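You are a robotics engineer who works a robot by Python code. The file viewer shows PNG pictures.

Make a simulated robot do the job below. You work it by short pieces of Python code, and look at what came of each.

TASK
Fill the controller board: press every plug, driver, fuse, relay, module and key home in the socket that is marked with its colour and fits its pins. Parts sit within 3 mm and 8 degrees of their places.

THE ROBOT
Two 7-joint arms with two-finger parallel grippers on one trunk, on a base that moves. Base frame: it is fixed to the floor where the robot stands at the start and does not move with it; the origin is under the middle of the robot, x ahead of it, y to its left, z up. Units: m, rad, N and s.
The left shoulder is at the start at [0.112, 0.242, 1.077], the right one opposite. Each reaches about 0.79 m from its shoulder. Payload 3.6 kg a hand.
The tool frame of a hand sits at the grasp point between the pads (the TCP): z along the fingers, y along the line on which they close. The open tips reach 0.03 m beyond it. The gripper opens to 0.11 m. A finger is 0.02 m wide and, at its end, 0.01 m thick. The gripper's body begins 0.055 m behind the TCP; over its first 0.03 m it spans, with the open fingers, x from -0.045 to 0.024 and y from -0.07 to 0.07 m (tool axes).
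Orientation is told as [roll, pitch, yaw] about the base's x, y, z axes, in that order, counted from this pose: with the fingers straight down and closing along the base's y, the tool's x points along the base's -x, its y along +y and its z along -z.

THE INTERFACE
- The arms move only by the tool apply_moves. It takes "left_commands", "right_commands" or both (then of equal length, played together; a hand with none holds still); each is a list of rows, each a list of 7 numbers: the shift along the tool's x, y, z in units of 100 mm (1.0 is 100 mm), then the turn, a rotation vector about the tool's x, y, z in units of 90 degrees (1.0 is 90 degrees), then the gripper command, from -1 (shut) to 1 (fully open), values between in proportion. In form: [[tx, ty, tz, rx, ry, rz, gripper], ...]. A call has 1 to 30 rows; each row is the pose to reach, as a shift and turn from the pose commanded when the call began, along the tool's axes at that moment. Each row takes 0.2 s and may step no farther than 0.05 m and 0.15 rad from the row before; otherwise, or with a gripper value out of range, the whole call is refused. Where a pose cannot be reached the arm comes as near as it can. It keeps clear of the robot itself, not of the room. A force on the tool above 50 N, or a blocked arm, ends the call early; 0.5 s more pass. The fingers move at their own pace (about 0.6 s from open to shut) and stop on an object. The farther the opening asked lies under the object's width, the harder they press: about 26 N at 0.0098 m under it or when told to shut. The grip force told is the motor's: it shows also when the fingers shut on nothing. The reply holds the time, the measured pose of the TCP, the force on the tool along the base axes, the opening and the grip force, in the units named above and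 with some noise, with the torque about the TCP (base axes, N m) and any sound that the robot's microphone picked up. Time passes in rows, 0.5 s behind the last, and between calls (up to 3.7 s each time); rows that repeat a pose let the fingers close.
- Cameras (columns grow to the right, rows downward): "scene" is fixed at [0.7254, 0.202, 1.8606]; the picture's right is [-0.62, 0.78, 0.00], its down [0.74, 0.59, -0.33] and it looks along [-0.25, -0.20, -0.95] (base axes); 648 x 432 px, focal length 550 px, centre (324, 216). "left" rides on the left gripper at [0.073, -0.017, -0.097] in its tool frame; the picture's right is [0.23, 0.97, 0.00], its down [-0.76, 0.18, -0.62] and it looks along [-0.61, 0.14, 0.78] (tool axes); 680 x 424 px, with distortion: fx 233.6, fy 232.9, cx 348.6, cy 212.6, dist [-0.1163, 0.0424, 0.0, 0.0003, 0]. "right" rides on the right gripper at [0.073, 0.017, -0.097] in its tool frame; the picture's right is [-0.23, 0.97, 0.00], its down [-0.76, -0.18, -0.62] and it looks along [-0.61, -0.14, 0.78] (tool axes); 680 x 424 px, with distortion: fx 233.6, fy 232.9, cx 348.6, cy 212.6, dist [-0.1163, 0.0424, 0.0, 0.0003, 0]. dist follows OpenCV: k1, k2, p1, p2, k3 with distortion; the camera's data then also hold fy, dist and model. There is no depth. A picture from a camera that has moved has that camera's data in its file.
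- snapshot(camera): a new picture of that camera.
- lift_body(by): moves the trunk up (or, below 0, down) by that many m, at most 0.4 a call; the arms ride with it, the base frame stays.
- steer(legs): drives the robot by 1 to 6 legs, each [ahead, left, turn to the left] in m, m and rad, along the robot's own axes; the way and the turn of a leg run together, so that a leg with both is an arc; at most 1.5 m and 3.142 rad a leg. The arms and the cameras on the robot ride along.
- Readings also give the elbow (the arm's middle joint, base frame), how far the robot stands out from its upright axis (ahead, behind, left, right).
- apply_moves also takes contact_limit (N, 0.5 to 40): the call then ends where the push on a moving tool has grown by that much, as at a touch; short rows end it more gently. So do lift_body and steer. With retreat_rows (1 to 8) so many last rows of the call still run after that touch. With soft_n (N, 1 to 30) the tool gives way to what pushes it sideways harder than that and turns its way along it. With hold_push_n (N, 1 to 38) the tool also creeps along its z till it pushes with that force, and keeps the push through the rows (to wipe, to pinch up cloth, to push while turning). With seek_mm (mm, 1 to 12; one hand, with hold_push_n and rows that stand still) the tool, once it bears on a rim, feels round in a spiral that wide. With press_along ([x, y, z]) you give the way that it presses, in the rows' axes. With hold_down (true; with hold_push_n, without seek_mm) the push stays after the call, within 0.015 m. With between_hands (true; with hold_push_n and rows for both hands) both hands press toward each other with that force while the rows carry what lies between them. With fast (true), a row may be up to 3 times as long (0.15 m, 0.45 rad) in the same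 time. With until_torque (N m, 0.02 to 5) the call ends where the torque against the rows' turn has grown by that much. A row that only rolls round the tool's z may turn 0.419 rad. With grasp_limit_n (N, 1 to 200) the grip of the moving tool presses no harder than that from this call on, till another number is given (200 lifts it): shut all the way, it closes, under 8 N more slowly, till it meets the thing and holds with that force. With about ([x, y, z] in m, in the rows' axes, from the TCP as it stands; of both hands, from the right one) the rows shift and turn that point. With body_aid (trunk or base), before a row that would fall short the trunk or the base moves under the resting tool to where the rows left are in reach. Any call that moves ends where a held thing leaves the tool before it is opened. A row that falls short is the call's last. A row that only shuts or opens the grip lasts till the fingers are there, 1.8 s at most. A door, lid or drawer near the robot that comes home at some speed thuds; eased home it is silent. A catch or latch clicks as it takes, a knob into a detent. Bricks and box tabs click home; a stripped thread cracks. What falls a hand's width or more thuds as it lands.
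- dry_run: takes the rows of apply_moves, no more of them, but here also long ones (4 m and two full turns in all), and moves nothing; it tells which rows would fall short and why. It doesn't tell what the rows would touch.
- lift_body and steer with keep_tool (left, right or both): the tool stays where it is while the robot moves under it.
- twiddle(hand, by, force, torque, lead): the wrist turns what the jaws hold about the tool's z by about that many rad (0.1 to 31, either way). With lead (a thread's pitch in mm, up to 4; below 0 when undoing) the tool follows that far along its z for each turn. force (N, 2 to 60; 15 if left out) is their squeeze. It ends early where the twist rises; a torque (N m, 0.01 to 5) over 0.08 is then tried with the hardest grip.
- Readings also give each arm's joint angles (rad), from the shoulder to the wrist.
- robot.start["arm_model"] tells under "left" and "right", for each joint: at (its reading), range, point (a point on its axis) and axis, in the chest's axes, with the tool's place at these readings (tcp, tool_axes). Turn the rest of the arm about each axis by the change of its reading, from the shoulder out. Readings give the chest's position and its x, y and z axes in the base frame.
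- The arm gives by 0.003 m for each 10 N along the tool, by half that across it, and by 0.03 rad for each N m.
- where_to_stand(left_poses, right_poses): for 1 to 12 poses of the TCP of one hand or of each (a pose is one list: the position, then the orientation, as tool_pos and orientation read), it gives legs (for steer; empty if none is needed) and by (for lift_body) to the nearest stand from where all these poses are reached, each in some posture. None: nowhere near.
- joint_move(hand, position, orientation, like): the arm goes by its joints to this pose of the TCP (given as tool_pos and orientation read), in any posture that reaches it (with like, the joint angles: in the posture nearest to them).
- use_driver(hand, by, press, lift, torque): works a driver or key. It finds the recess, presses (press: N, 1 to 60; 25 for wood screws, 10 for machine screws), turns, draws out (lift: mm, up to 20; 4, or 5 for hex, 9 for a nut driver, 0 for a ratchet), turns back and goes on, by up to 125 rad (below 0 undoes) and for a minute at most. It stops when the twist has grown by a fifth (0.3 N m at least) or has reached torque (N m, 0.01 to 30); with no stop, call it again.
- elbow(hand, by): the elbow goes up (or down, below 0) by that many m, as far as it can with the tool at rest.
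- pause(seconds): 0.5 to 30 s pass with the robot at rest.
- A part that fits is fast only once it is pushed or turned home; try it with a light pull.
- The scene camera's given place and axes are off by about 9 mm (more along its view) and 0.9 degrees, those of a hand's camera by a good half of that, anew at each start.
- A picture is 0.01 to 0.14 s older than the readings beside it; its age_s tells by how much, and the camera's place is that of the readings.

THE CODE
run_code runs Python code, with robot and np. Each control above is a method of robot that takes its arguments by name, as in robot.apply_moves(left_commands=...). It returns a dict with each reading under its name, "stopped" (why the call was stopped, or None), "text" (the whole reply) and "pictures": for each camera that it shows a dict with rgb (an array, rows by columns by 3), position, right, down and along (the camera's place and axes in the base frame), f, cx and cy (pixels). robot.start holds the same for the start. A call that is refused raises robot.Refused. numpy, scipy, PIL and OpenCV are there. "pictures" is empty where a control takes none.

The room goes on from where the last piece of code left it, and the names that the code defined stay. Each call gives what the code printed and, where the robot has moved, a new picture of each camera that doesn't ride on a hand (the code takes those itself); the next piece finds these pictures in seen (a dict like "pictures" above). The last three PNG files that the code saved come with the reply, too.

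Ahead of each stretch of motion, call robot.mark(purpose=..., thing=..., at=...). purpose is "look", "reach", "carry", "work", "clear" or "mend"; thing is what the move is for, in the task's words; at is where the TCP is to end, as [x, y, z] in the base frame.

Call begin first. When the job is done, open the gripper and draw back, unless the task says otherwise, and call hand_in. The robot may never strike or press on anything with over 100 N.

Request:
begin()

```text
The code runs in /workdir/runs/start0.
t: 0.0
left_tool_pos: [0.3918, 0.2506, 1.0546]
left_orientation: [0.0, -0.001, 0.001]
left_contact_force: [0.0, 0.1, 0.3]
left_ft_torque: [0.02, 0.0, 0.0]
left_opening: 0.1101
left_grip_force: 0.1
left_joint angles: [2.423, 1.058, -1.628, 2.192, 2.861, -2.208, 1.96]
left_elbow: [0.2645, 0.4978, 1.1751]
right_tool_pos: [0.3983, -0.1069, 1.1079]
right_orientation: [0.0, 0.002, 0.0]
right_contact_force: [-0.9, 0.3, 0.7]
right_ft_torque: [0.01, 0.0, 0.0]
right_opening: 0.11
right_grip_force: 0.1
right_joint angles: [2.47, 0.565, -1.548, 1.951, -1.646, 2.096, -2.423]
right_elbow: [0.3351, -0.3871, 1.2445]
trunk travel left (down, up): [-0.195, 0.568]
robot x, y, heading: [0.0022, -0.0001, -0.003]
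stands out: [0.457, 0.27, 0.562, 0.443]
chest position: [0.0923, -0.0001, 1.0815]
chest axes: [[0.9662, 0.0, -0.2577], [0.0, 1.0, -0.0001], [0.2577, 0.0001, 0.9662]]
at 0 s; pictures: scene
```

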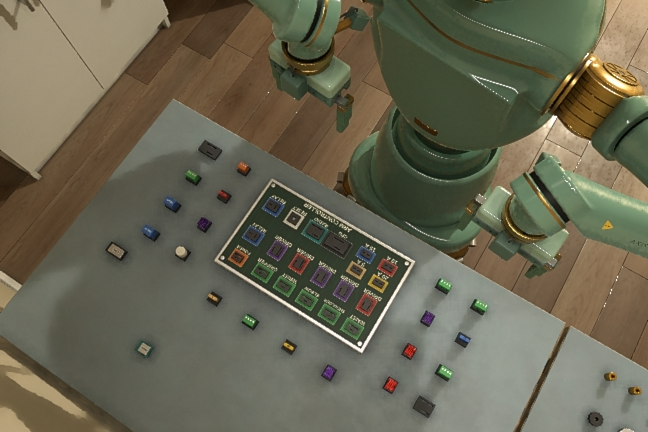

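```python
from PIL import Image
import cv2, pickle
print(robot.start.keys())
print(robot.start['text'])
print(robot.start['arm_model'])
P={}
for c in ['scene','left','right']:
    r=robot.snapshot(camera=c)
    p=r['pictures'][c]; P[c]=p
    print(c,{k:v for k,v in p.items() if k!='rgb'})
Image.fromarray(P['scene']['rgb']).resize((1944,1296),Image.LANCZOS).save('s.png')
Image.fromarray(P['left']['rgb']).resize((1360,848),Image.LANCZOS).save('l.png')
Image.fromarray(P['right']['rgb']).resize((1360,848),Image.LANCZOS).save('r.png')
```

```text
dict_keys(['stopped', 'text', 't', 'left_tool_pos', 'left_orientation', 'left_contact_force', 'left_ft_torque', 'left_opening', 'left_grip_force', 'left_joint angles', 'left_elbow', 'right_tool_pos', 'right_orientation', 'right_contact_force', 'right_ft_torque', 'right_opening', 'right_grip_force', 'right_joint angles', 'right_elbow', 'trunk travel left (down, up)', 'robot x, y, heading', 'stands out', 'chest position', 'chest axes', 'pictures', 'arm_model'])
t: 0.0
left_tool_pos: [0.3918, 0.2506, 1.0546]
left_orientation: [0.0, -0.001, 0.001]
left_contact_force: [0.0, 0.1, 0.3]
left_ft_torque: [0.02, 0.0, 0.0]
left_opening: 0.1101
left_grip_force: 0.1
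left_joint angles: [2.423, 1.058, -1.628, 2.192, 2.861, -2.208, 1.96]
left_elbow: [0.2645, 0.4978, 1.1751]
right_tool_pos: [0.3983, -0.1069, 1.1079]
right_orientation: [0.0, 0.002, 0.0]
right_contact_force: [-0.9, 0.3, 0.7]
right_ft_torque: [0.01, 0.0, 0.0]
right_opening: 0.11
right_grip_force: 0.1
right_joint angles: [2.47, 0.565, -1.548, 1.951, -1.646, 2.096, -2.423]
right_elbow: [0.3351, -0.3871, 1.2445]
trunk travel left (down, up): [-0.195, 0.568]
robot x, y, heading: [0.0022, -0.0001, -0.003]
stands out: [0.457, 0.27, 0.562, 0.443]
chest position: [0.0923, -0.0001, 1.0815]
chest axes: [[0.9662, 0.0, -0.2577], [0.0, 1.0, -0.0001], [0.2577, 0.0001, 0.9662]]
{'left': {'at': [2.42252, 1.05697, -1.62839, 2.19196, 2.8599, -2.20714, 1.95983], 'range': [[-1.15192, 2.96706], [-0.40143, 2.56563], [-2.56563, 2.56563], [0.03491, 2.51327], [-2.86234, 2.86234], [-2.86234, 2.86234], [-3.00197, 3.00197]], 'point': [[0.0193, 0.1736, 0.0002], [0.0193, 0.2416, 0.0002], [0.0496, 0.3231, 0.0348], [0.1382, 0.499, 0.1336], [0.1851, 0.4279, 0.1792], [0.2463, 0.2505, 0.2352], [0.2605, 0.2505, 0.1821]], 'axis': [[0.0, -1.0, -0.0001], [-0.7528, -0.0001, 0.6583], [-0.3235, -0.8709, -0.37], [0.7185, 0.0284, -0.6949], [-0.3124, 0.9059, -0.286], [-0.9035, 0.3278, 0.2762], [-0.2582, 0.0002, 0.9661]], 'slides': [False, False, False, False, False, False, False], 'tcp': [0.2953, 0.2504, 0.0516], 'tool_axes': [[-0.9661, -0.0009, -0.2582], [-0.0008, 1.0, -0.0005], [0.2582, -0.0002, -0.9661]]}, 'right': {'at': [2.46894, 0.56496, -1.54776, 1.95163, -1.6455, 2.09666, -2.42182], 'range': [[-1.15192, 2.96706], [-0.40143, 2.56563], [-2.56563, 2.56563], [0.03491, 2.51327], [-2.86234, 2.86234], [-2.86234, 2.86234], [-3.00197, 3.00197]], 'point': [[0.0193, -0.1738, 0.0001], [0.0193, -0.2418, 0.0001], [0.0685,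 -0.2919, 0.062], [0.1926, -0.3842, 0.2189], [0.2192, -0.299, 0.256], [0.2382, -0.1065, 0.2866], [0.2524, -0.1065, 0.2335]], 'axis': [[0.0, -1.0, -0.0001], [0.7825, 0.0001, -0.6227], [0.5259, -0.5354, 0.6609], [-0.79, -0.0196, 0.6128], [0.0972, 0.9829, 0.1566], [-0.4231, 0.6511, -0.6301], [0.2572, 0.0002, -0.9664]], 'slides': [False, False, False, False, False, False, False], 'tcp': [0.2871, -0.1065, 0.103], 'tool_axes': [[-0.9664, -0.0003, -0.2572], [-0.0003, 1.0, 0.0001], [0.2572, 0.0002, -0.9664]]}}
scene {'position': array([0.7254, 0.202 , 1.8606]), 'right': array([-0.6216,  0.7834,  0.    ]), 'down': array([ 0.7408,  0.5878, -0.3251]), 'along': array([-0.2547, -0.2021, -0.9457]), 'f': 550.0, 'cx': 324.0, 'cy': 216.0, 'age_s': 0.026}
left {'position': array([0.3197, 0.2316, 1.1532]), 'right': array([-2.285e-01,  9.735e-01,  2.000e-04]), 'down': array([0.7623, 0.1789, 0.622 ]), 'along': array([ 0.6055,  0.1424, -0.7831]), 'f': 233.6, 'cx': 348.6, 'cy': 212.6, 'fy': 232.9, 'dist': array([-0.1163,  0.0424,  0.    ,  0.0003,  0.    ]), 'model': 'radial', 'age_s': 0.029}
right {'position': array([ 0.3237, -0.0909,  1.2054]), 'right': array([2.274e-01, 9.738e-01, 1.000e-04]), 'down': array([ 0.7626, -0.1781,  0.6218]), 'along': array([ 0.6055, -0.1413, -0.7832]), 'f': 233.6, 'cx': 348.6, 'cy': 212.6, 'fy': 232.9, 'dist': array([-0.1163,  0.0424,  0.    ,  0.0003,  0.    ]), 'model': 'radial', 'age_s': 0.032}
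at 0 s; pictures: s.png, l.png, r.png
```

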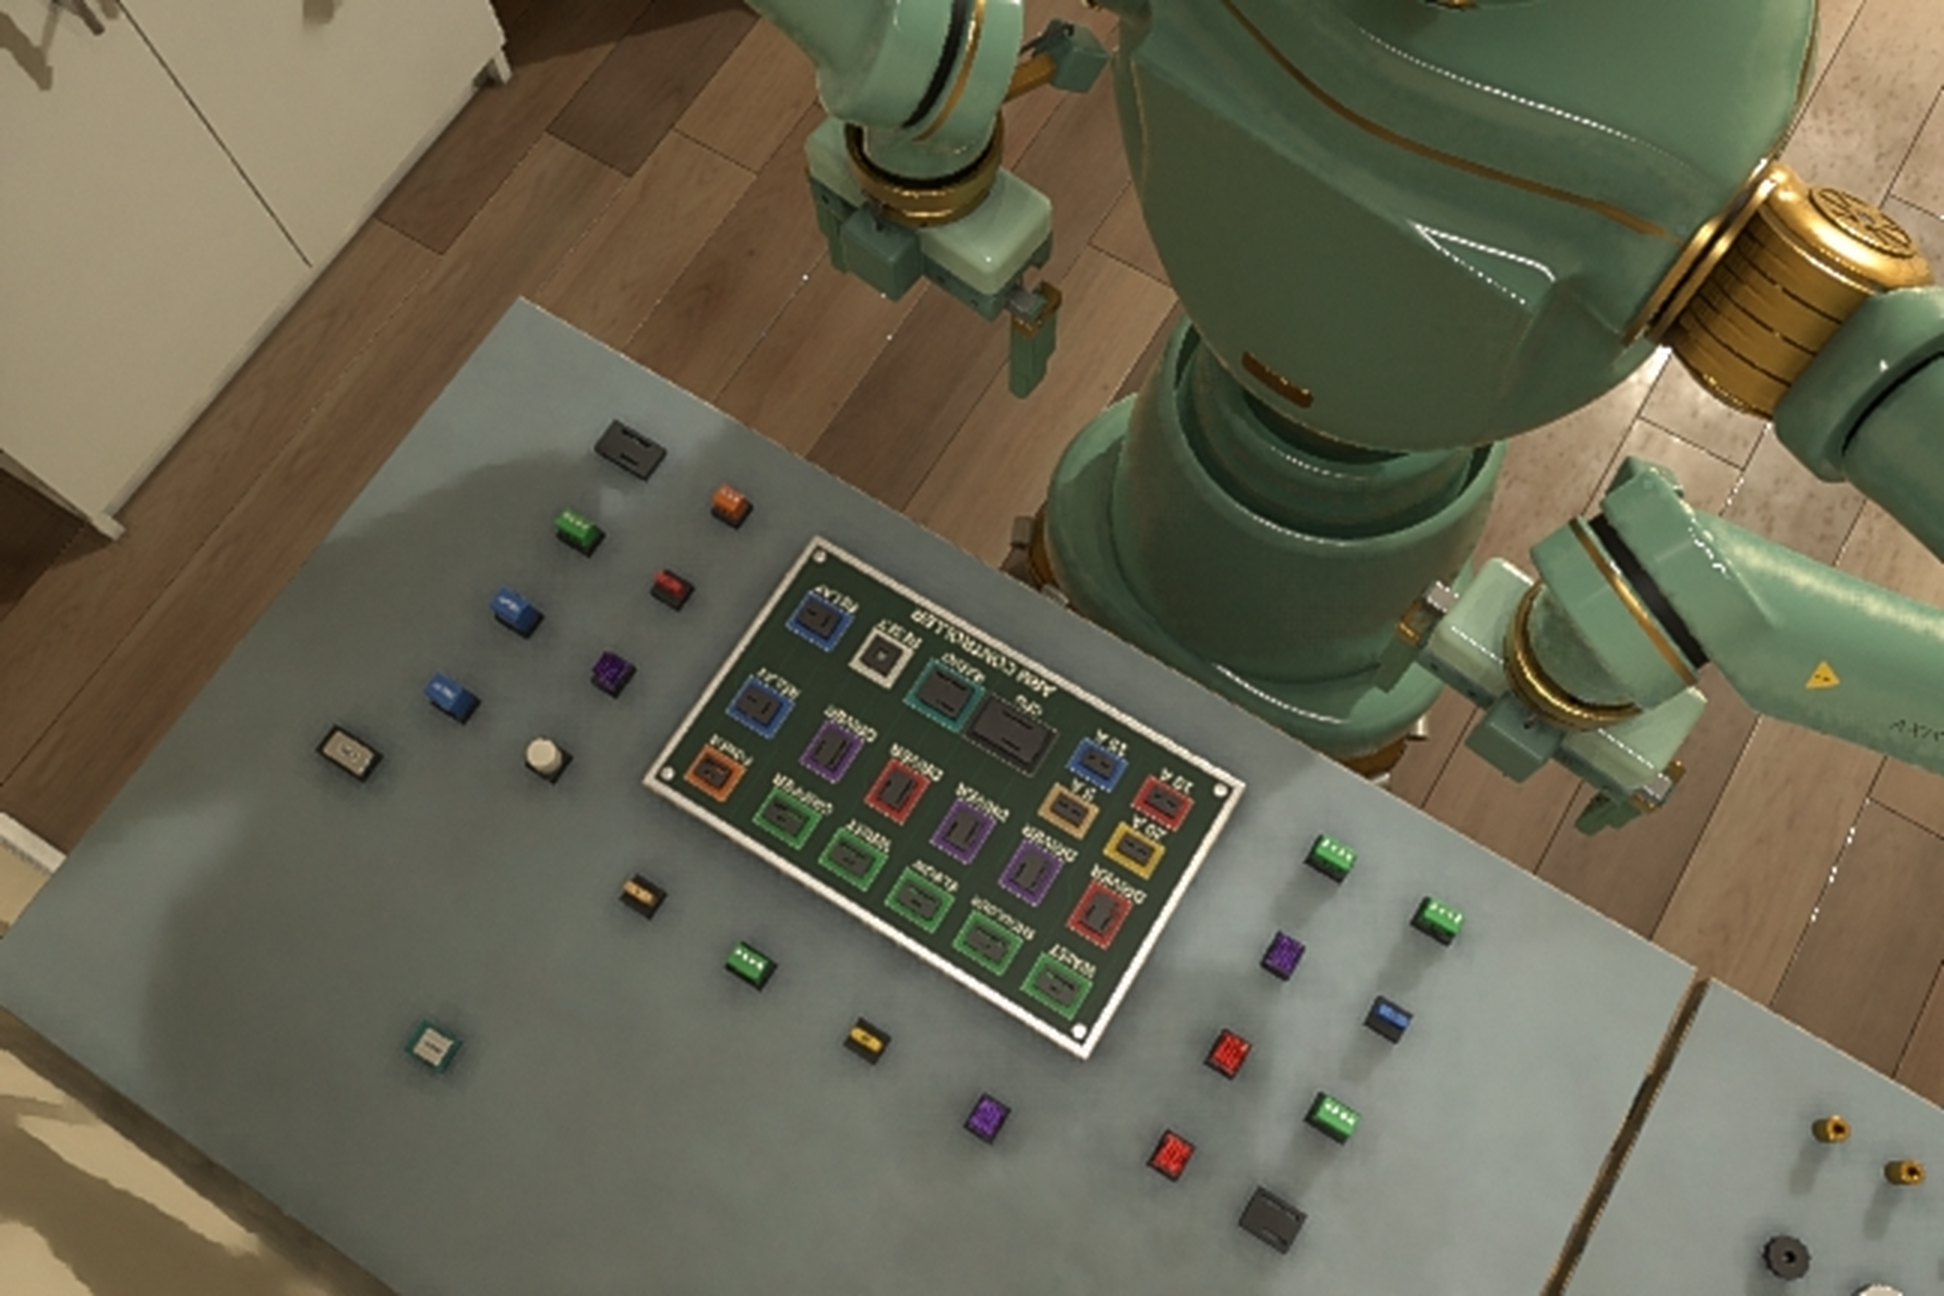

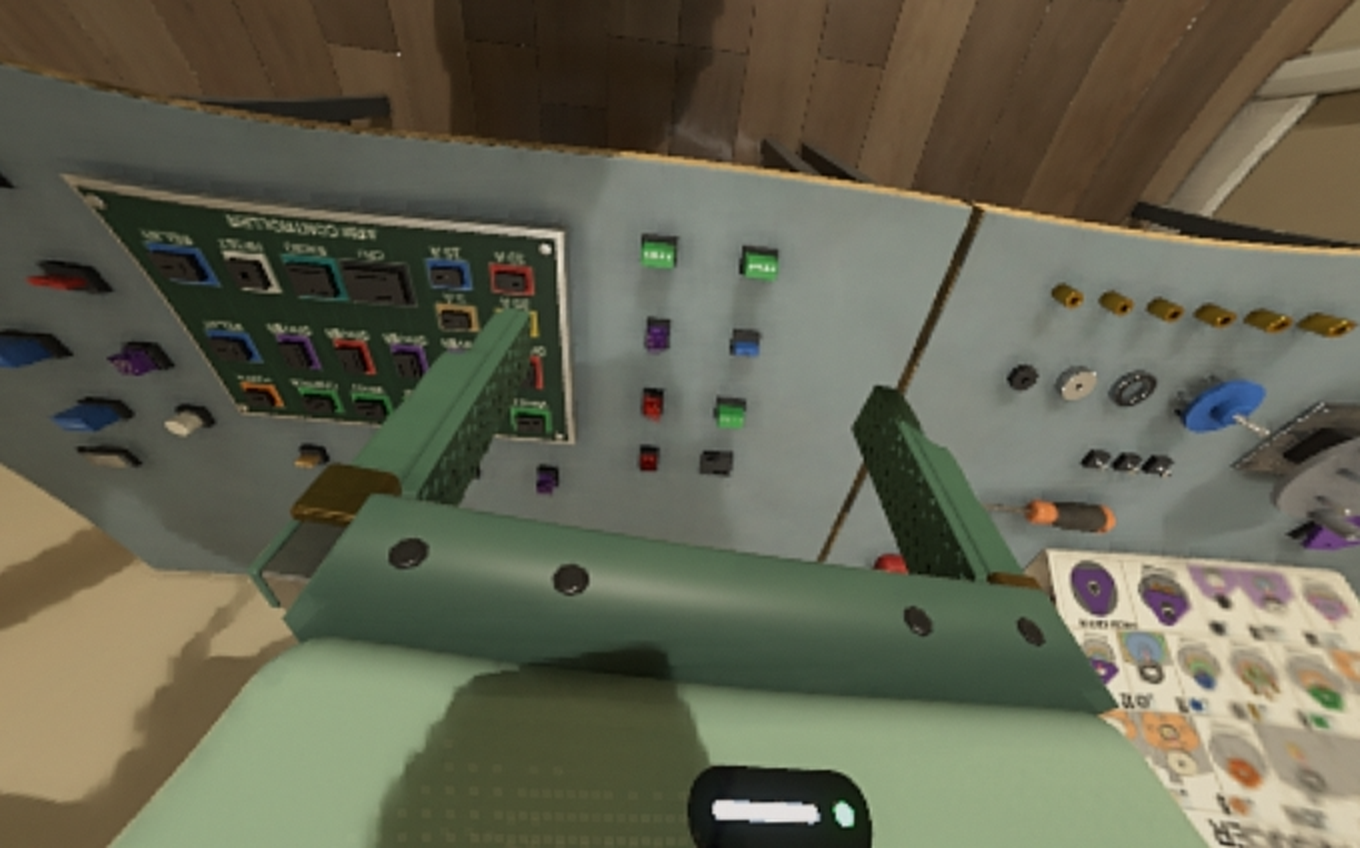

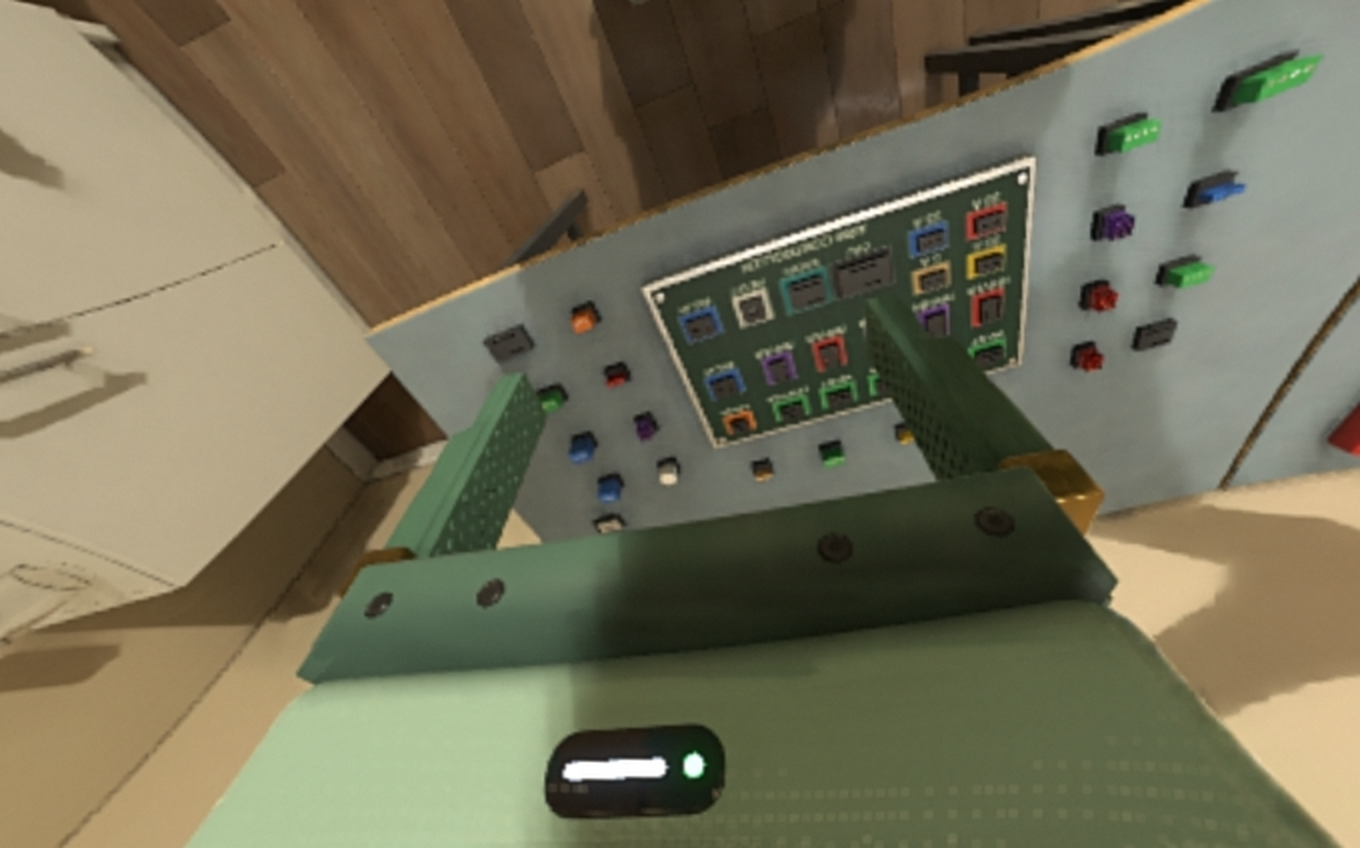

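```python
import time
def avg(c,n=12):
    acc=None
    for i in range(n):
        p=robot.snapshot(camera=c)['pictures'][c]
        a=p['rgb'].astype(np.float32)
        acc=a if acc is None else acc+a
    p=dict(p); p['rgb']=acc/n
    return p
t=time.time()
A0={c:avg(c) for c in ['scene','left','right']}
print(time.time()-t)
def save(a,name,s=1,box=None,gam=1.0):
    a=np.asarray(a,np.float32)
    if box is not None: a=a[box[1]:box[3],box[0]:box[2]]
    if s!=1: a=cv2.resize(a,None,fx=s,fy=s,interpolation=cv2.INTER_CUBIC)
    a=255*(np.clip(a,0,255)/255)**gam
    Image.fromarray(a.astype(np.uint8)).save(name)
save(A0['scene']['rgb'],'a.png',8,(205,170,425,360),0.8)
save(A0['scene']['rgb'],'b.png',7,(90,130,310,370),0.8)
save(A0['scene']['rgb'],'c.png',7,(270,260,510,430),0.8)
```

```text
15.268592596054077
at 0 s; pictures: a.png, b.png, c.png
```

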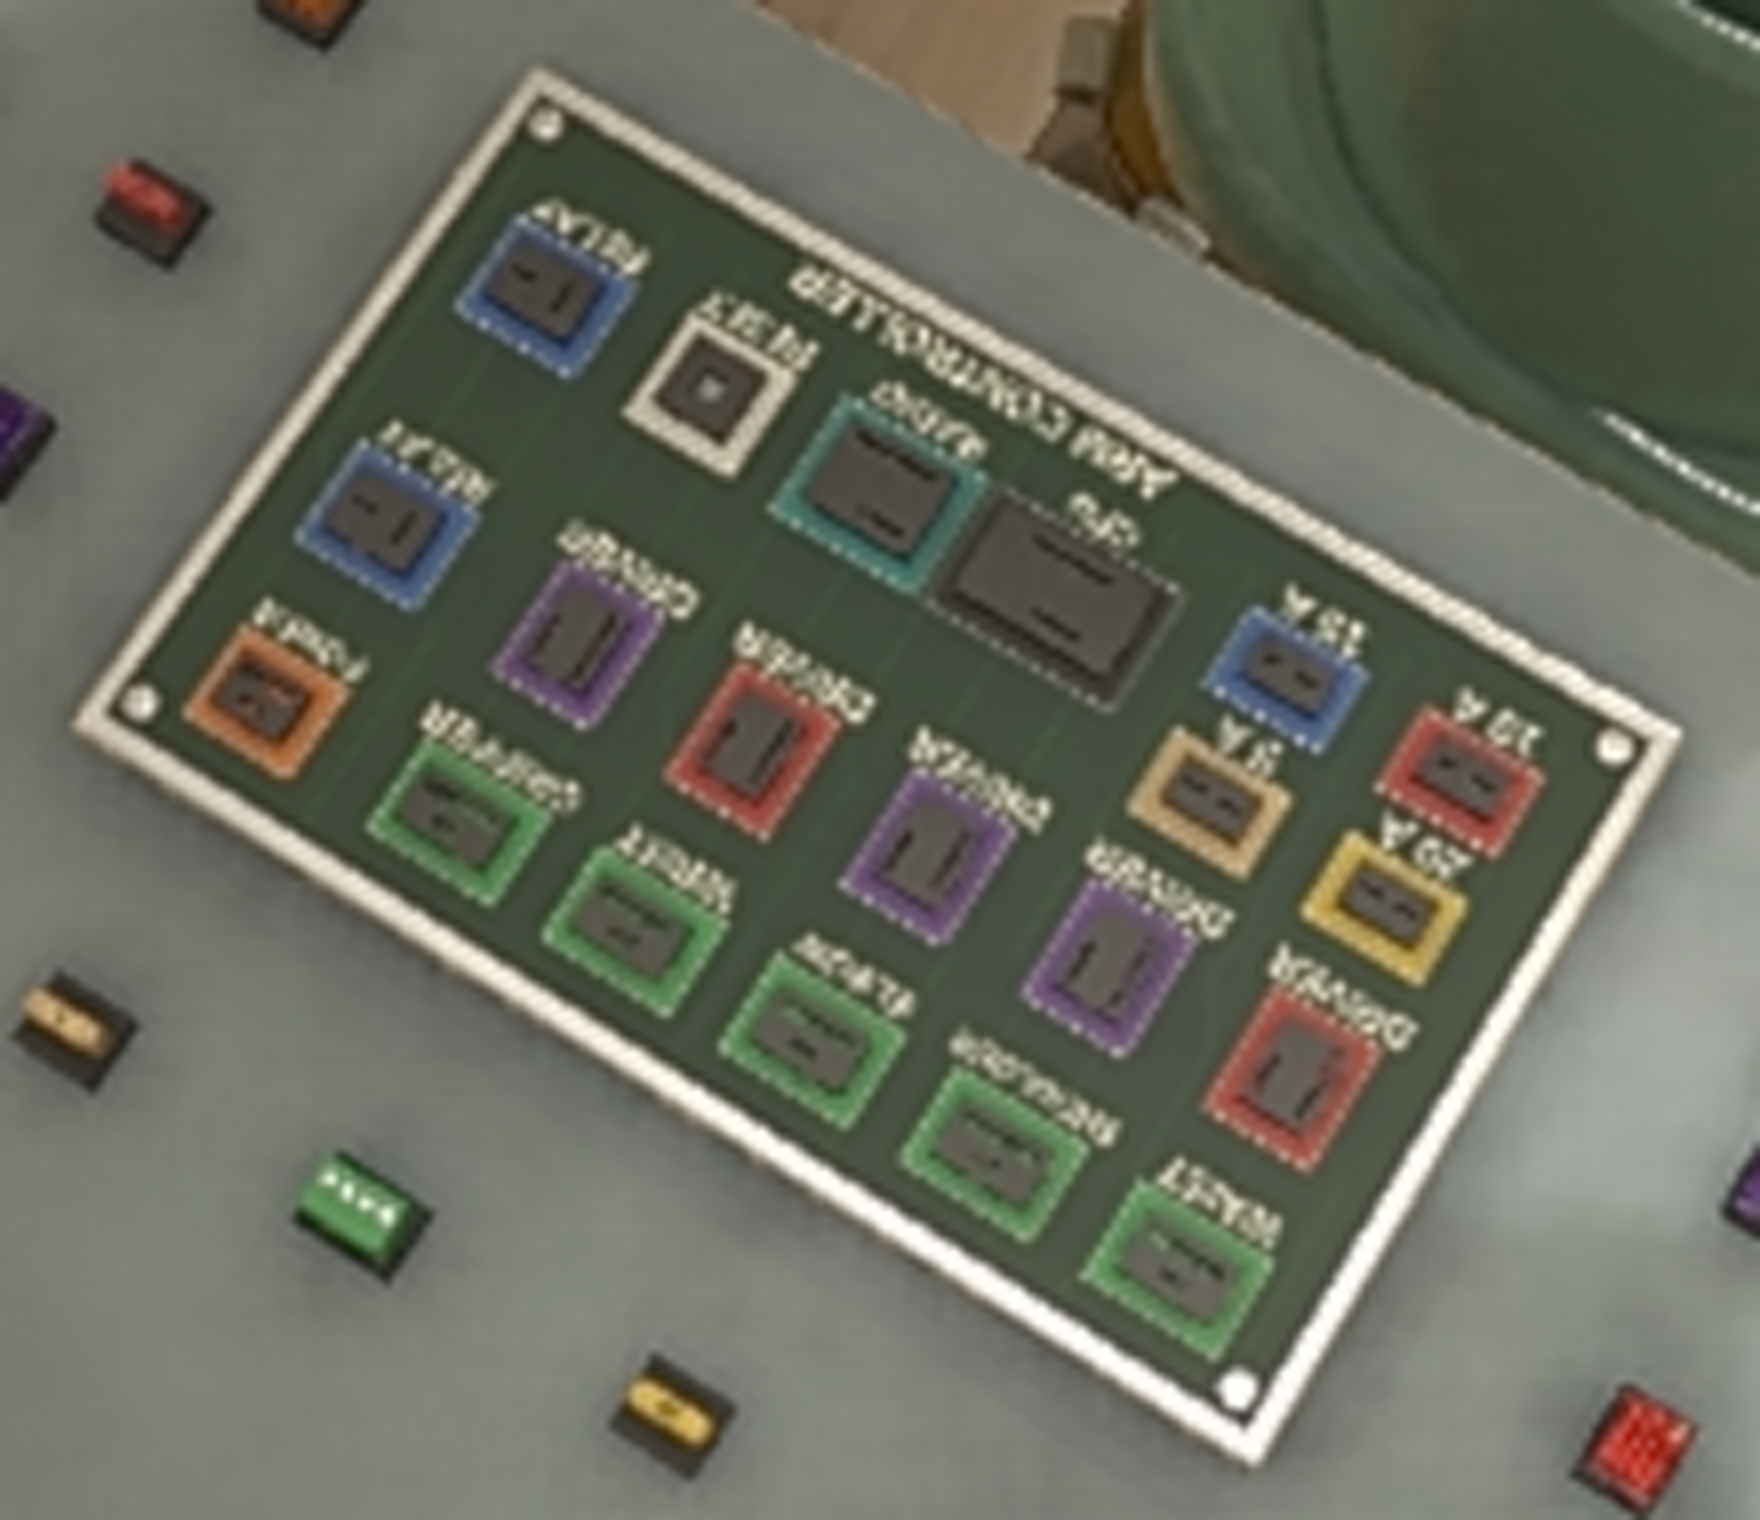

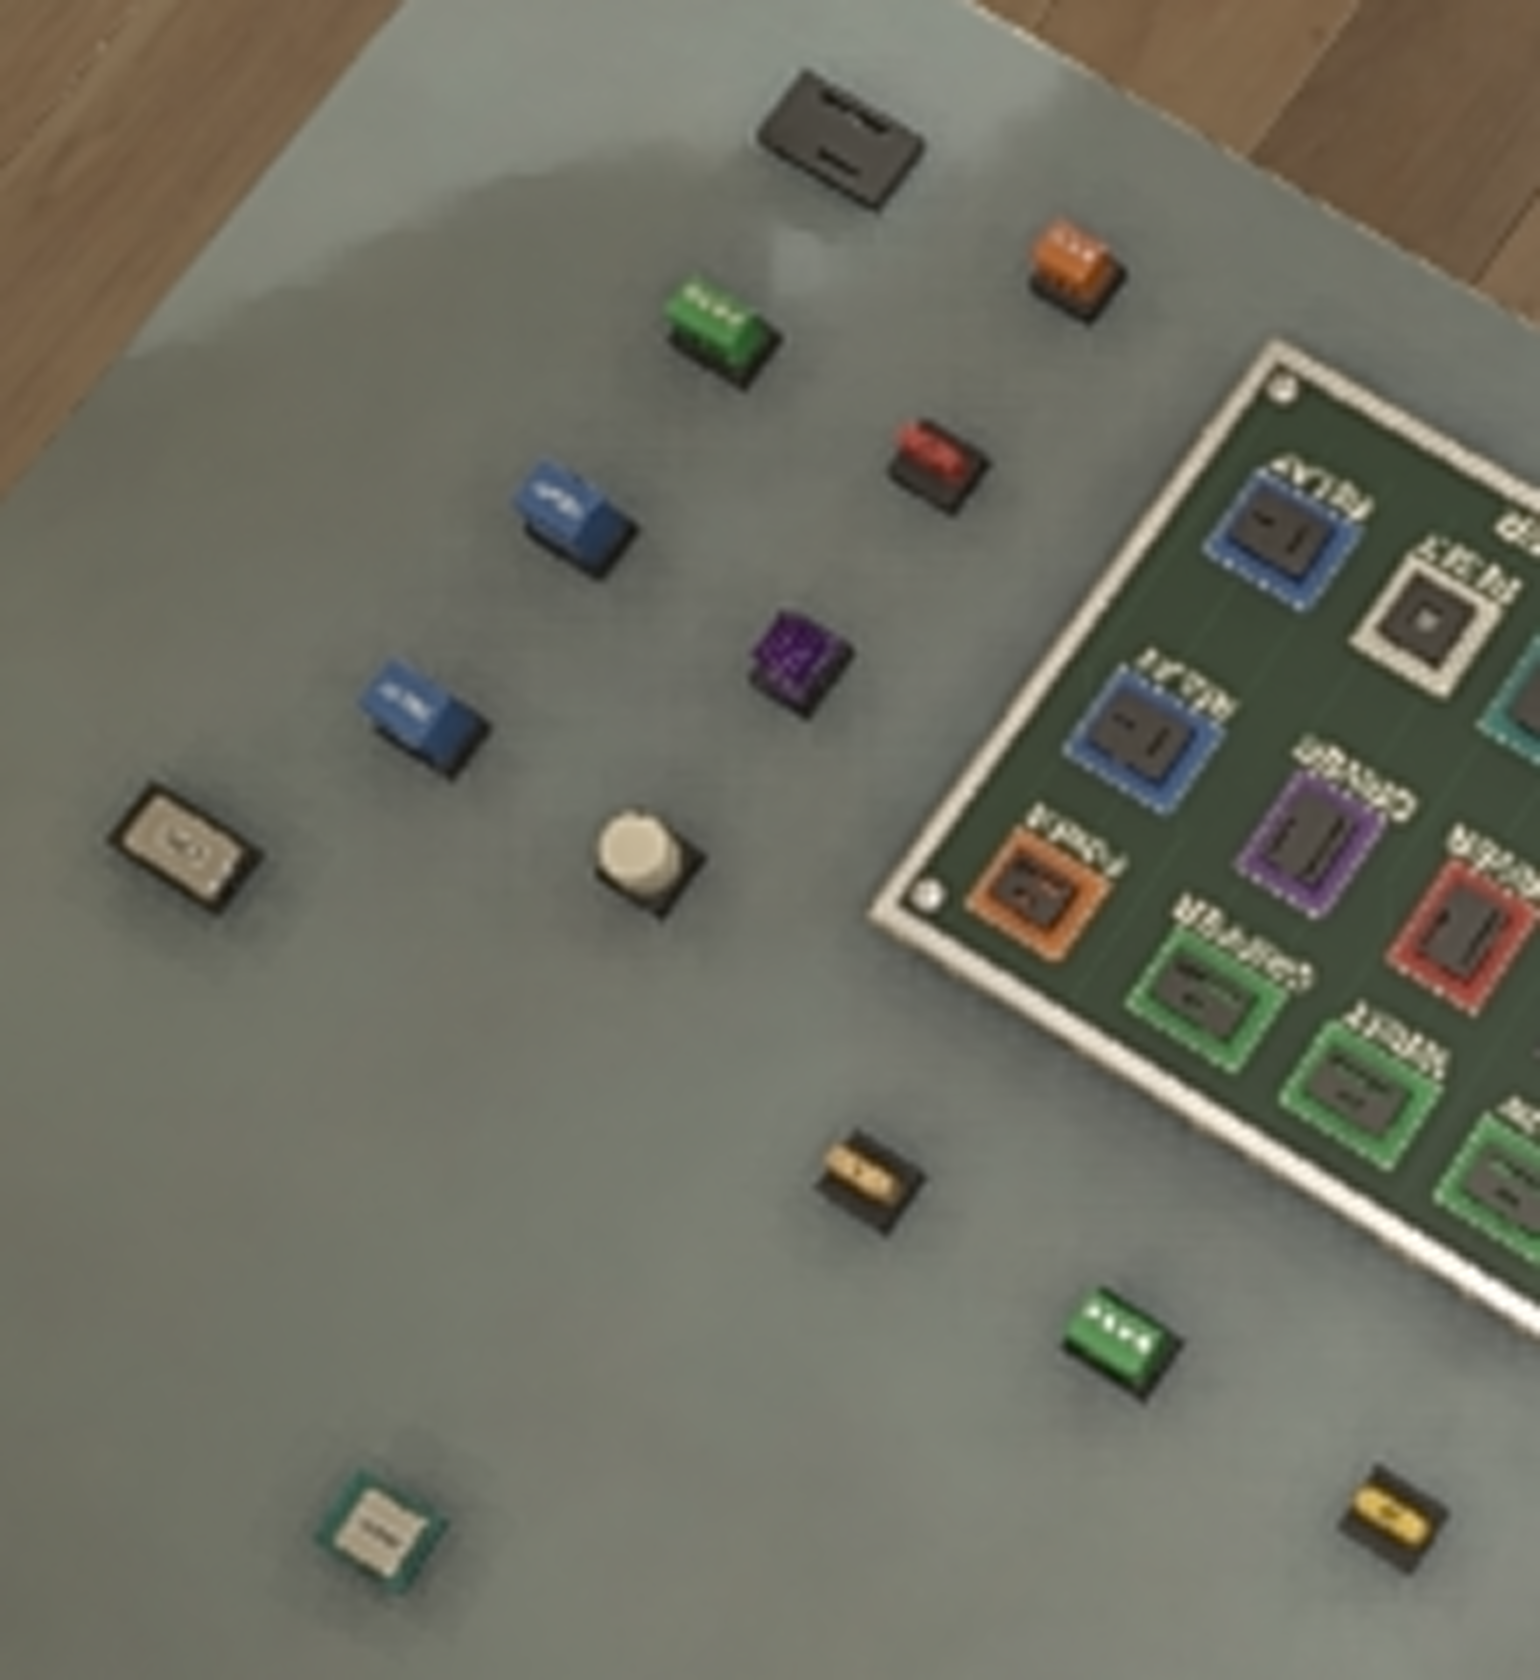

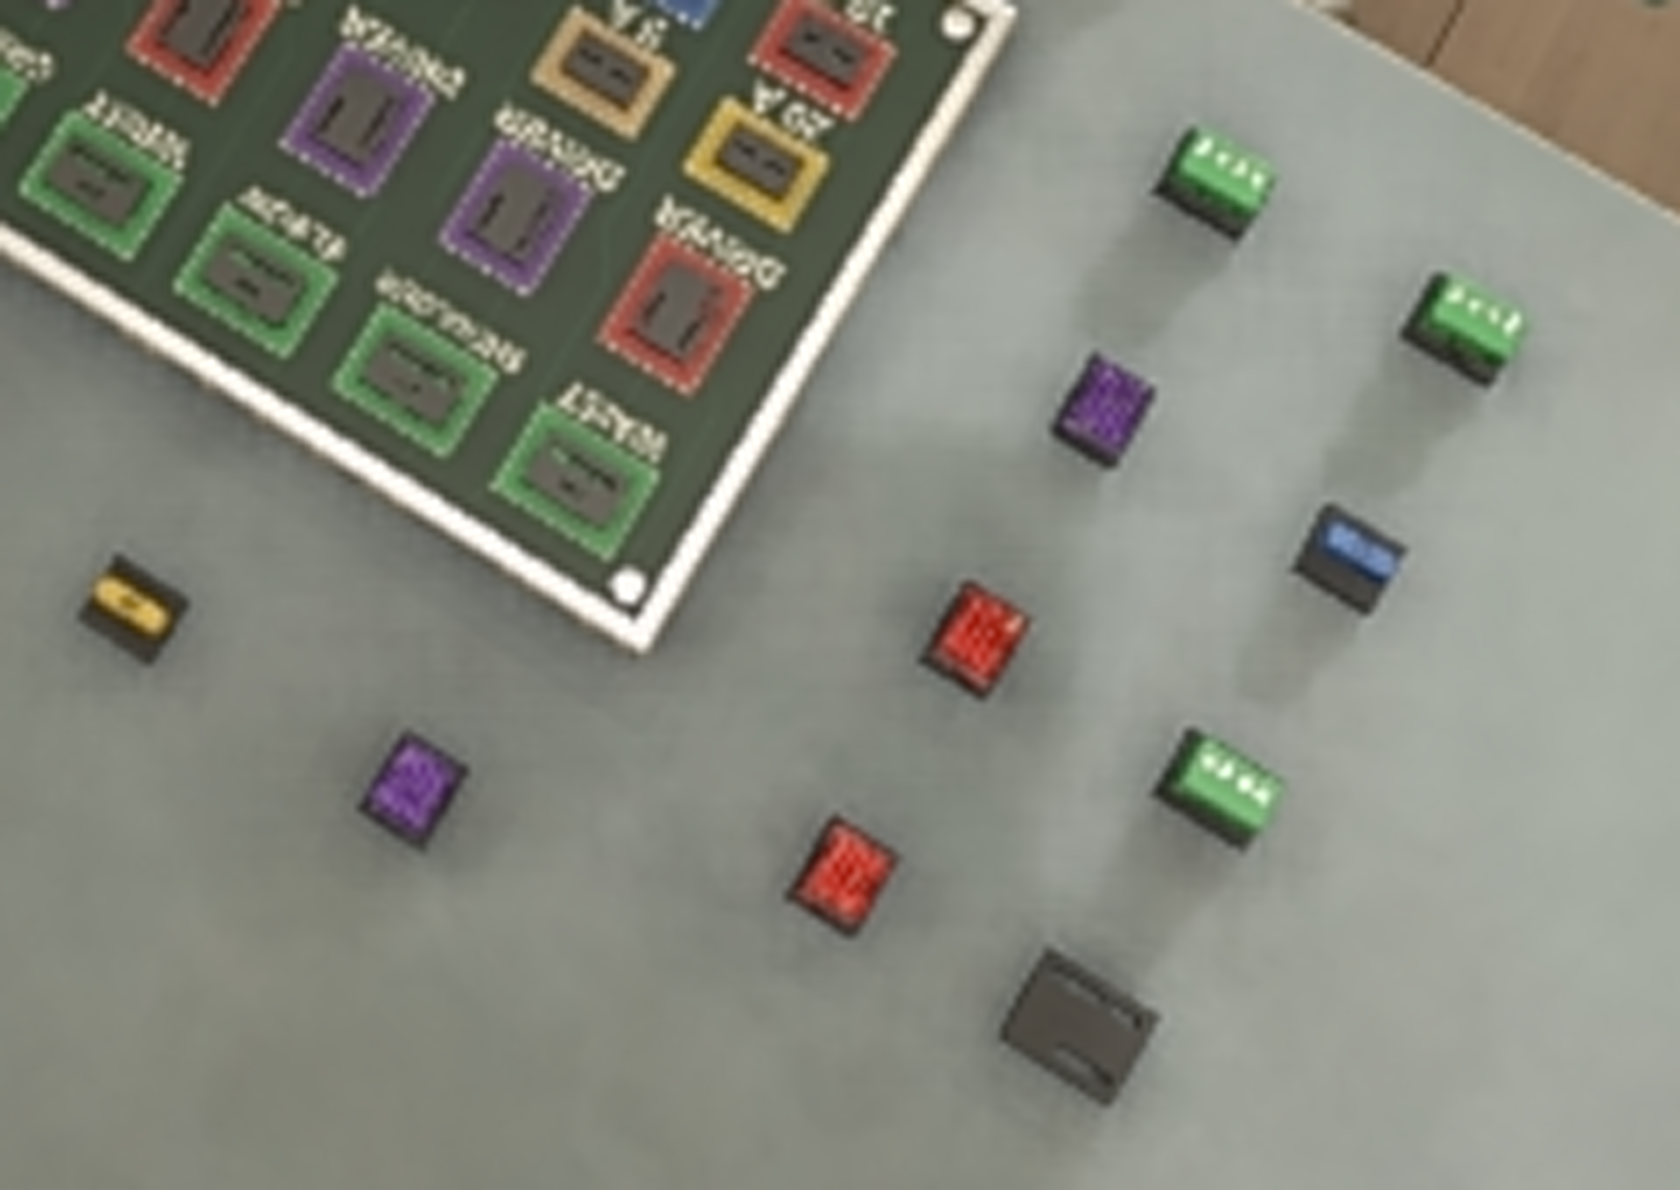

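```python
from scipy.spatial.transform import Rotation as Rot
from scipy.optimize import least_squares
np.set_printoptions(precision=4,suppress=True,linewidth=160)
def camR(p): 
    M=np.stack([p['right'],p['down'],p['along']],1)
    u,s,vt=np.linalg.svd(M); return u@vt
def proj(p,X):
    X=np.asarray(X,float); c=(X-p['position'])@(p['R'] if 'R' in p else camR(p))
    x=c[...,0]/c[...,2]; y=c[...,1]/c[...,2]
    if 'dist' in p:
        k1,k2,p1,p2,k3=p['dist']; r2=x*x+y*y; d=1+k1*r2+k2*r2*r2+k3*r2**3
        x,y=x*d+2*p1*x*y+p2*(r2+2*x*x), y*d+p1*(r2+2*y*y)+2*p2*x*y
    return np.stack([p['f']*x+p['cx'],p.get('fy',p['f'])*y+p['cy']],-1)
def ray(p,uv):
    uv=np.asarray(uv,float); xd=(uv[...,0]-p['cx'])/p['f']; yd=(uv[...,1]-p['cy'])/p.get('fy',p['f'])
    x,y=xd.copy(),yd.copy()
    if 'dist' in p:
        k1,k2,p1,p2,k3=p['dist']
        for i in range(30):
            r2=x*x+y*y; d=1+k1*r2+k2*r2*r2+k3*r2**3
            x,y=(xd-2*p1*x*y-p2*(r2+2*x*x))/d,(yd-p1*(r2+2*y*y)-2*p2*x*y)/d
    v=np.stack([x,y,np.ones_like(x)],-1)@(p['R'] if 'R' in p else camR(p)).T
    return v/np.linalg.norm(v,axis=-1,keepdims=True)
def onz(p,uv,z):
    v=ray(p,uv); t=(z-p['position'][2])/v[...,2]; return p['position']+v*t[...,None]
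def tri(obs):
    A=np.zeros((3,3));b=np.zeros(3)
    for p,uv in obs:
        v=ray(p,uv); M=np.eye(3)-np.outer(v,v); A+=M; b+=M@p['position']
    X=np.linalg.solve(A,b); return X,[proj(p,X)-uv for p,uv in obs]
def px(x,y,s,x0=0,y0=0): return np.array([(x+.5)/s-.5+x0,(y+.5)/s-.5+y0])
S=A0['scene'];L=A0['left'];R=A0['right']
scr={'nr':(px(544,124,8,205,170),px(97,202,2),px(660,297,2)),'nl':(px(1613,747,8,205,170),px(545,248,2),px(1022,178,2)),'fl':(px(1238,1390,8,205,170),px(562,434,2),px(1012,361,2)),'fr':(px(139,703,8,205,170),px(243,409,2),px(721,440,2))}
for k,(a,b,c) in scr.items():
    print(k,tri([(S,a),(L,b),(R,c)]),tri([(L,b),(R,c)])[0])
save(L['rgb'],'a.png',5,(0,70,400,270),0.8)
save(R['rgb'],'b.png',5,(230,20,680,280),0.8)
```

```text
nr (array([ 0.4682, -0.1465,  0.8327]), [array([-4.7122,  0.5705]), array([-10.9895,  -6.9138]), array([ 6.1355, -2.1388])]) [ 0.4796 -0.1607  0.8144]
nl (array([0.4344, 0.1524, 0.8256]), [array([-8.6933,  0.5544]), array([ 1.8924, -4.8793]), array([ 9.882 , -3.7696])]) [0.4438 0.1469 0.8124]
fl (array([0.6082, 0.1735, 0.8227]), [array([-7.973 , -0.8522]), array([ 1.1717, -1.9974]), array([ 6.9821, -2.2348])]) [0.6222 0.1693 0.8102]
fr (array([ 0.6406, -0.1284,  0.8289]), [array([-4.4475, -0.9202]), array([-2.4717, -3.2931]), array([ 5.2007, -0.44  ])]) [ 0.6572 -0.141   0.8139]
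at 0 s; pictures: a.png
```

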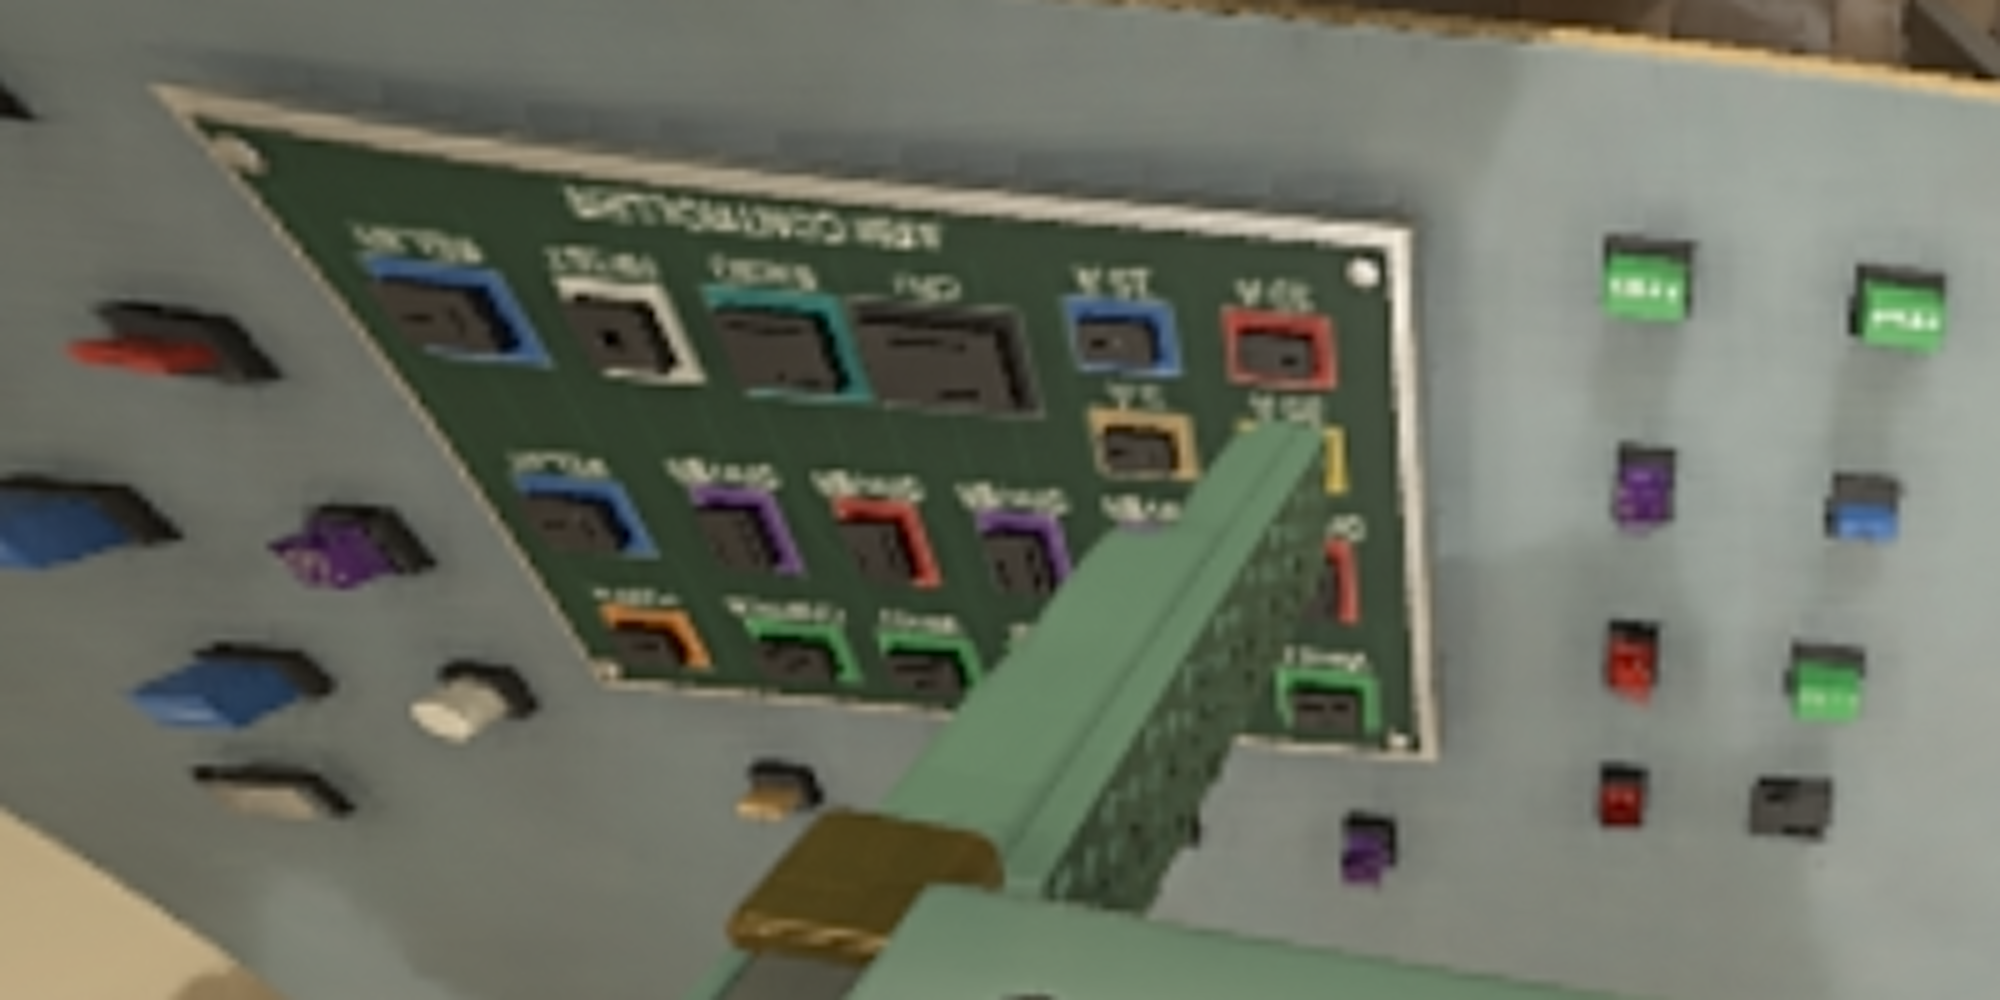

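```python
save(R['rgb'],'b.png',4,(230,20,680,280),0.8)
print(robot.start['left_tool_pos'],robot.start['left_orientation'])
r=robot.snapshot(camera='left'); print(r.keys()); print(r['text'])
```

```text
[0.3918, 0.2506, 1.0546] [0.0, -0.001, 0.001]
dict_keys(['stopped', 'text', 'taken', 'pictures'])
taken
at 0 s; pictures: b.png
```

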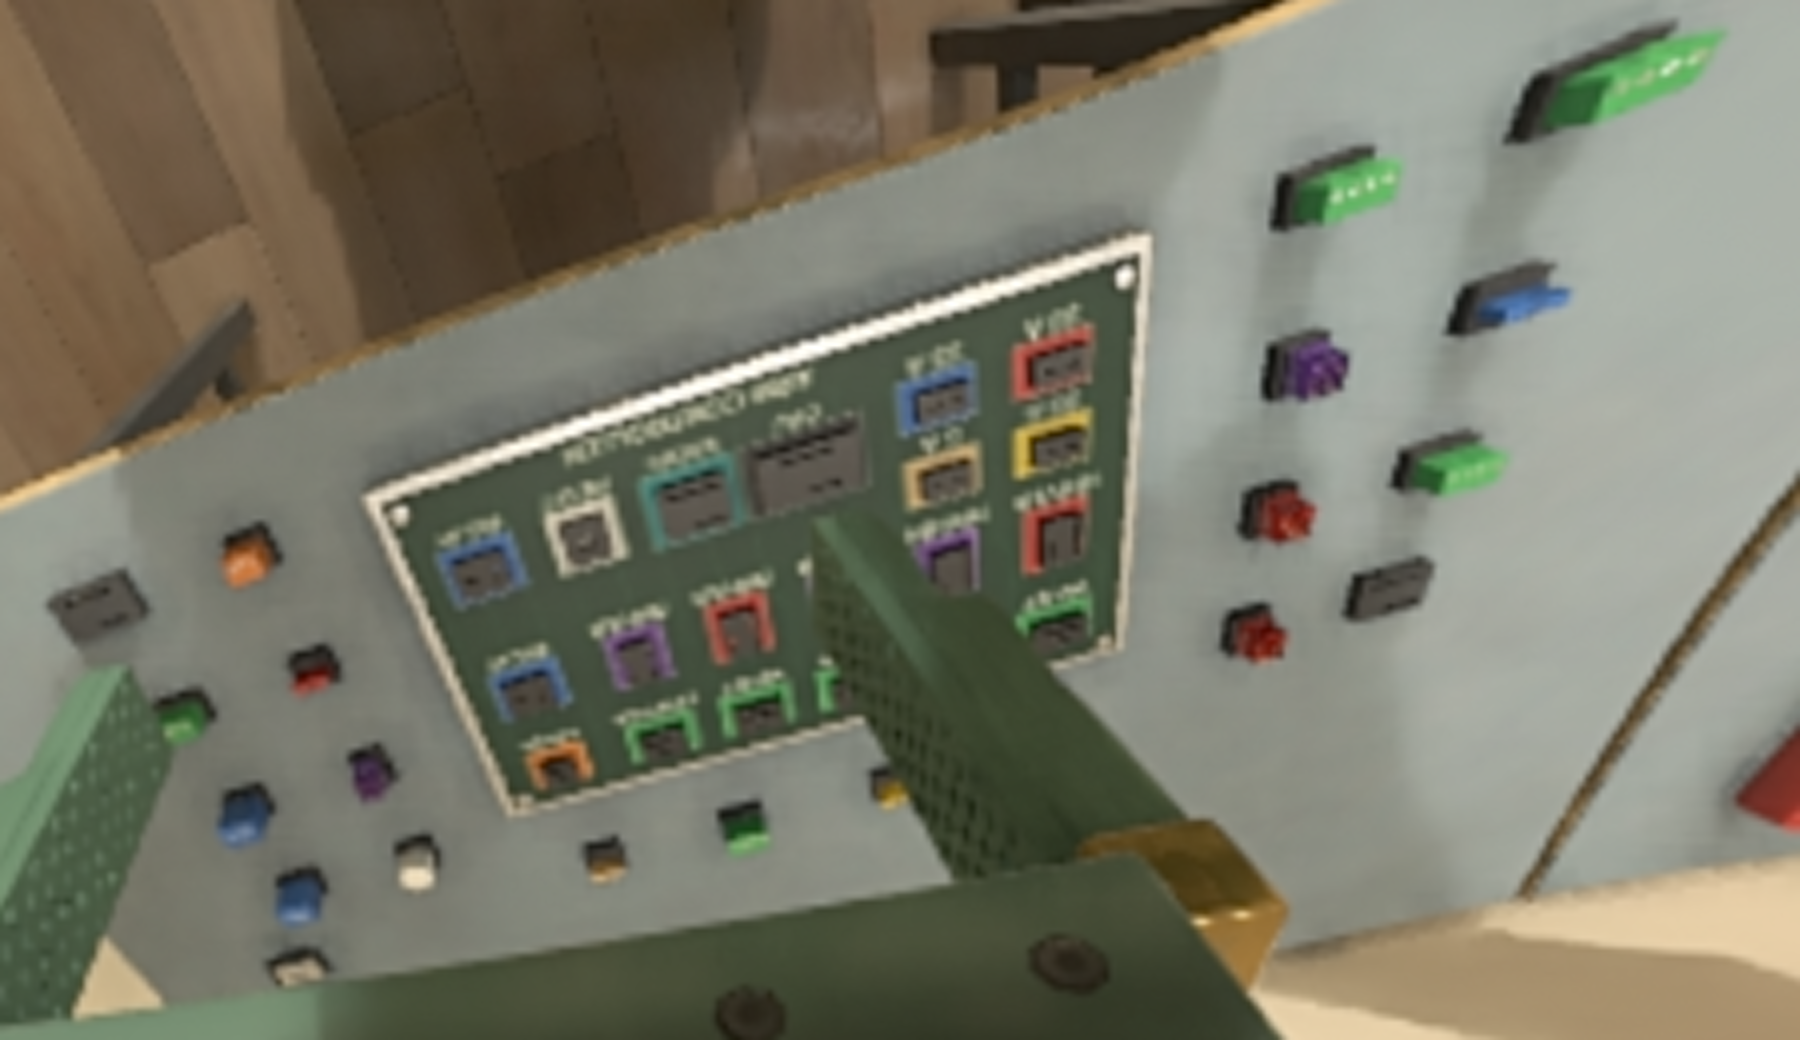

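```python
for c in ['left','right']:
    for i in range(6):
        r=robot.snapshot(camera=c); p=r['pictures'][c]
        print(c,p['position'],p['right'],p['along'],p['age_s'])
print(r['taken'])
for c in ['left','right']:
    print(robot.start['pictures'].keys())
print(robot.dry_run(left_commands=[[0,0,0,0,0,0,1]]))
```

```text
left [0.3197 0.2316 1.1532] [-0.2285  0.9735  0.0002] [ 0.6055  0.1424 -0.7831] 0.029
left [0.3197 0.2316 1.1532] [-0.2285  0.9735  0.0002] [ 0.6055  0.1424 -0.7831] 0.029
left [0.3197 0.2316 1.1532] [-0.2285  0.9735  0.0002] [ 0.6055  0.1424 -0.7831] 0.029
left [0.3197 0.2316 1.1532] [-0.2285  0.9735  0.0002] [ 0.6055  0.1424 -0.7831] 0.029
left [0.3197 0.2316 1.1532] [-0.2285  0.9735  0.0002] [ 0.6055  0.1424 -0.7831] 0.029
left [0.3197 0.2316 1.1532] [-0.2285  0.9735  0.0002] [ 0.6055  0.1424 -0.7831] 0.029
right [ 0.3237 -0.0909  1.2054] [0.2274 0.9738 0.0001] [ 0.6055 -0.1413 -0.7832] 0.032
right [ 0.3237 -0.0909  1.2054] [0.2274 0.9738 0.0001] [ 0.6055 -0.1413 -0.7832] 0.032
right [ 0.3237 -0.0909  1.2054] [0.2274 0.9738 0.0001] [ 0.6055 -0.1413 -0.7832] 0.032
right [ 0.3237 -0.0909  1.2054] [0.2274 0.9738 0.0001] [ 0.6055 -0.1413 -0.7832] 0.032
right [ 0.3237 -0.0909  1.2054] [0.2274 0.9738 0.0001] [ 0.6055 -0.1413 -0.7832] 0.032
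right [ 0.3237 -0.0909  1.2054] [0.2274 0.9738 0.0001] [ 0.6055 -0.1413 -0.7832] 0.032

dict_keys(['scene', 'right', 'left'])
dict_keys(['scene', 'right', 'left'])
{'stopped': None, 'text': 'every row is in reach', 'every row is in reach': '', 'pictures': {}}
at 0 s; pictures: scene
```

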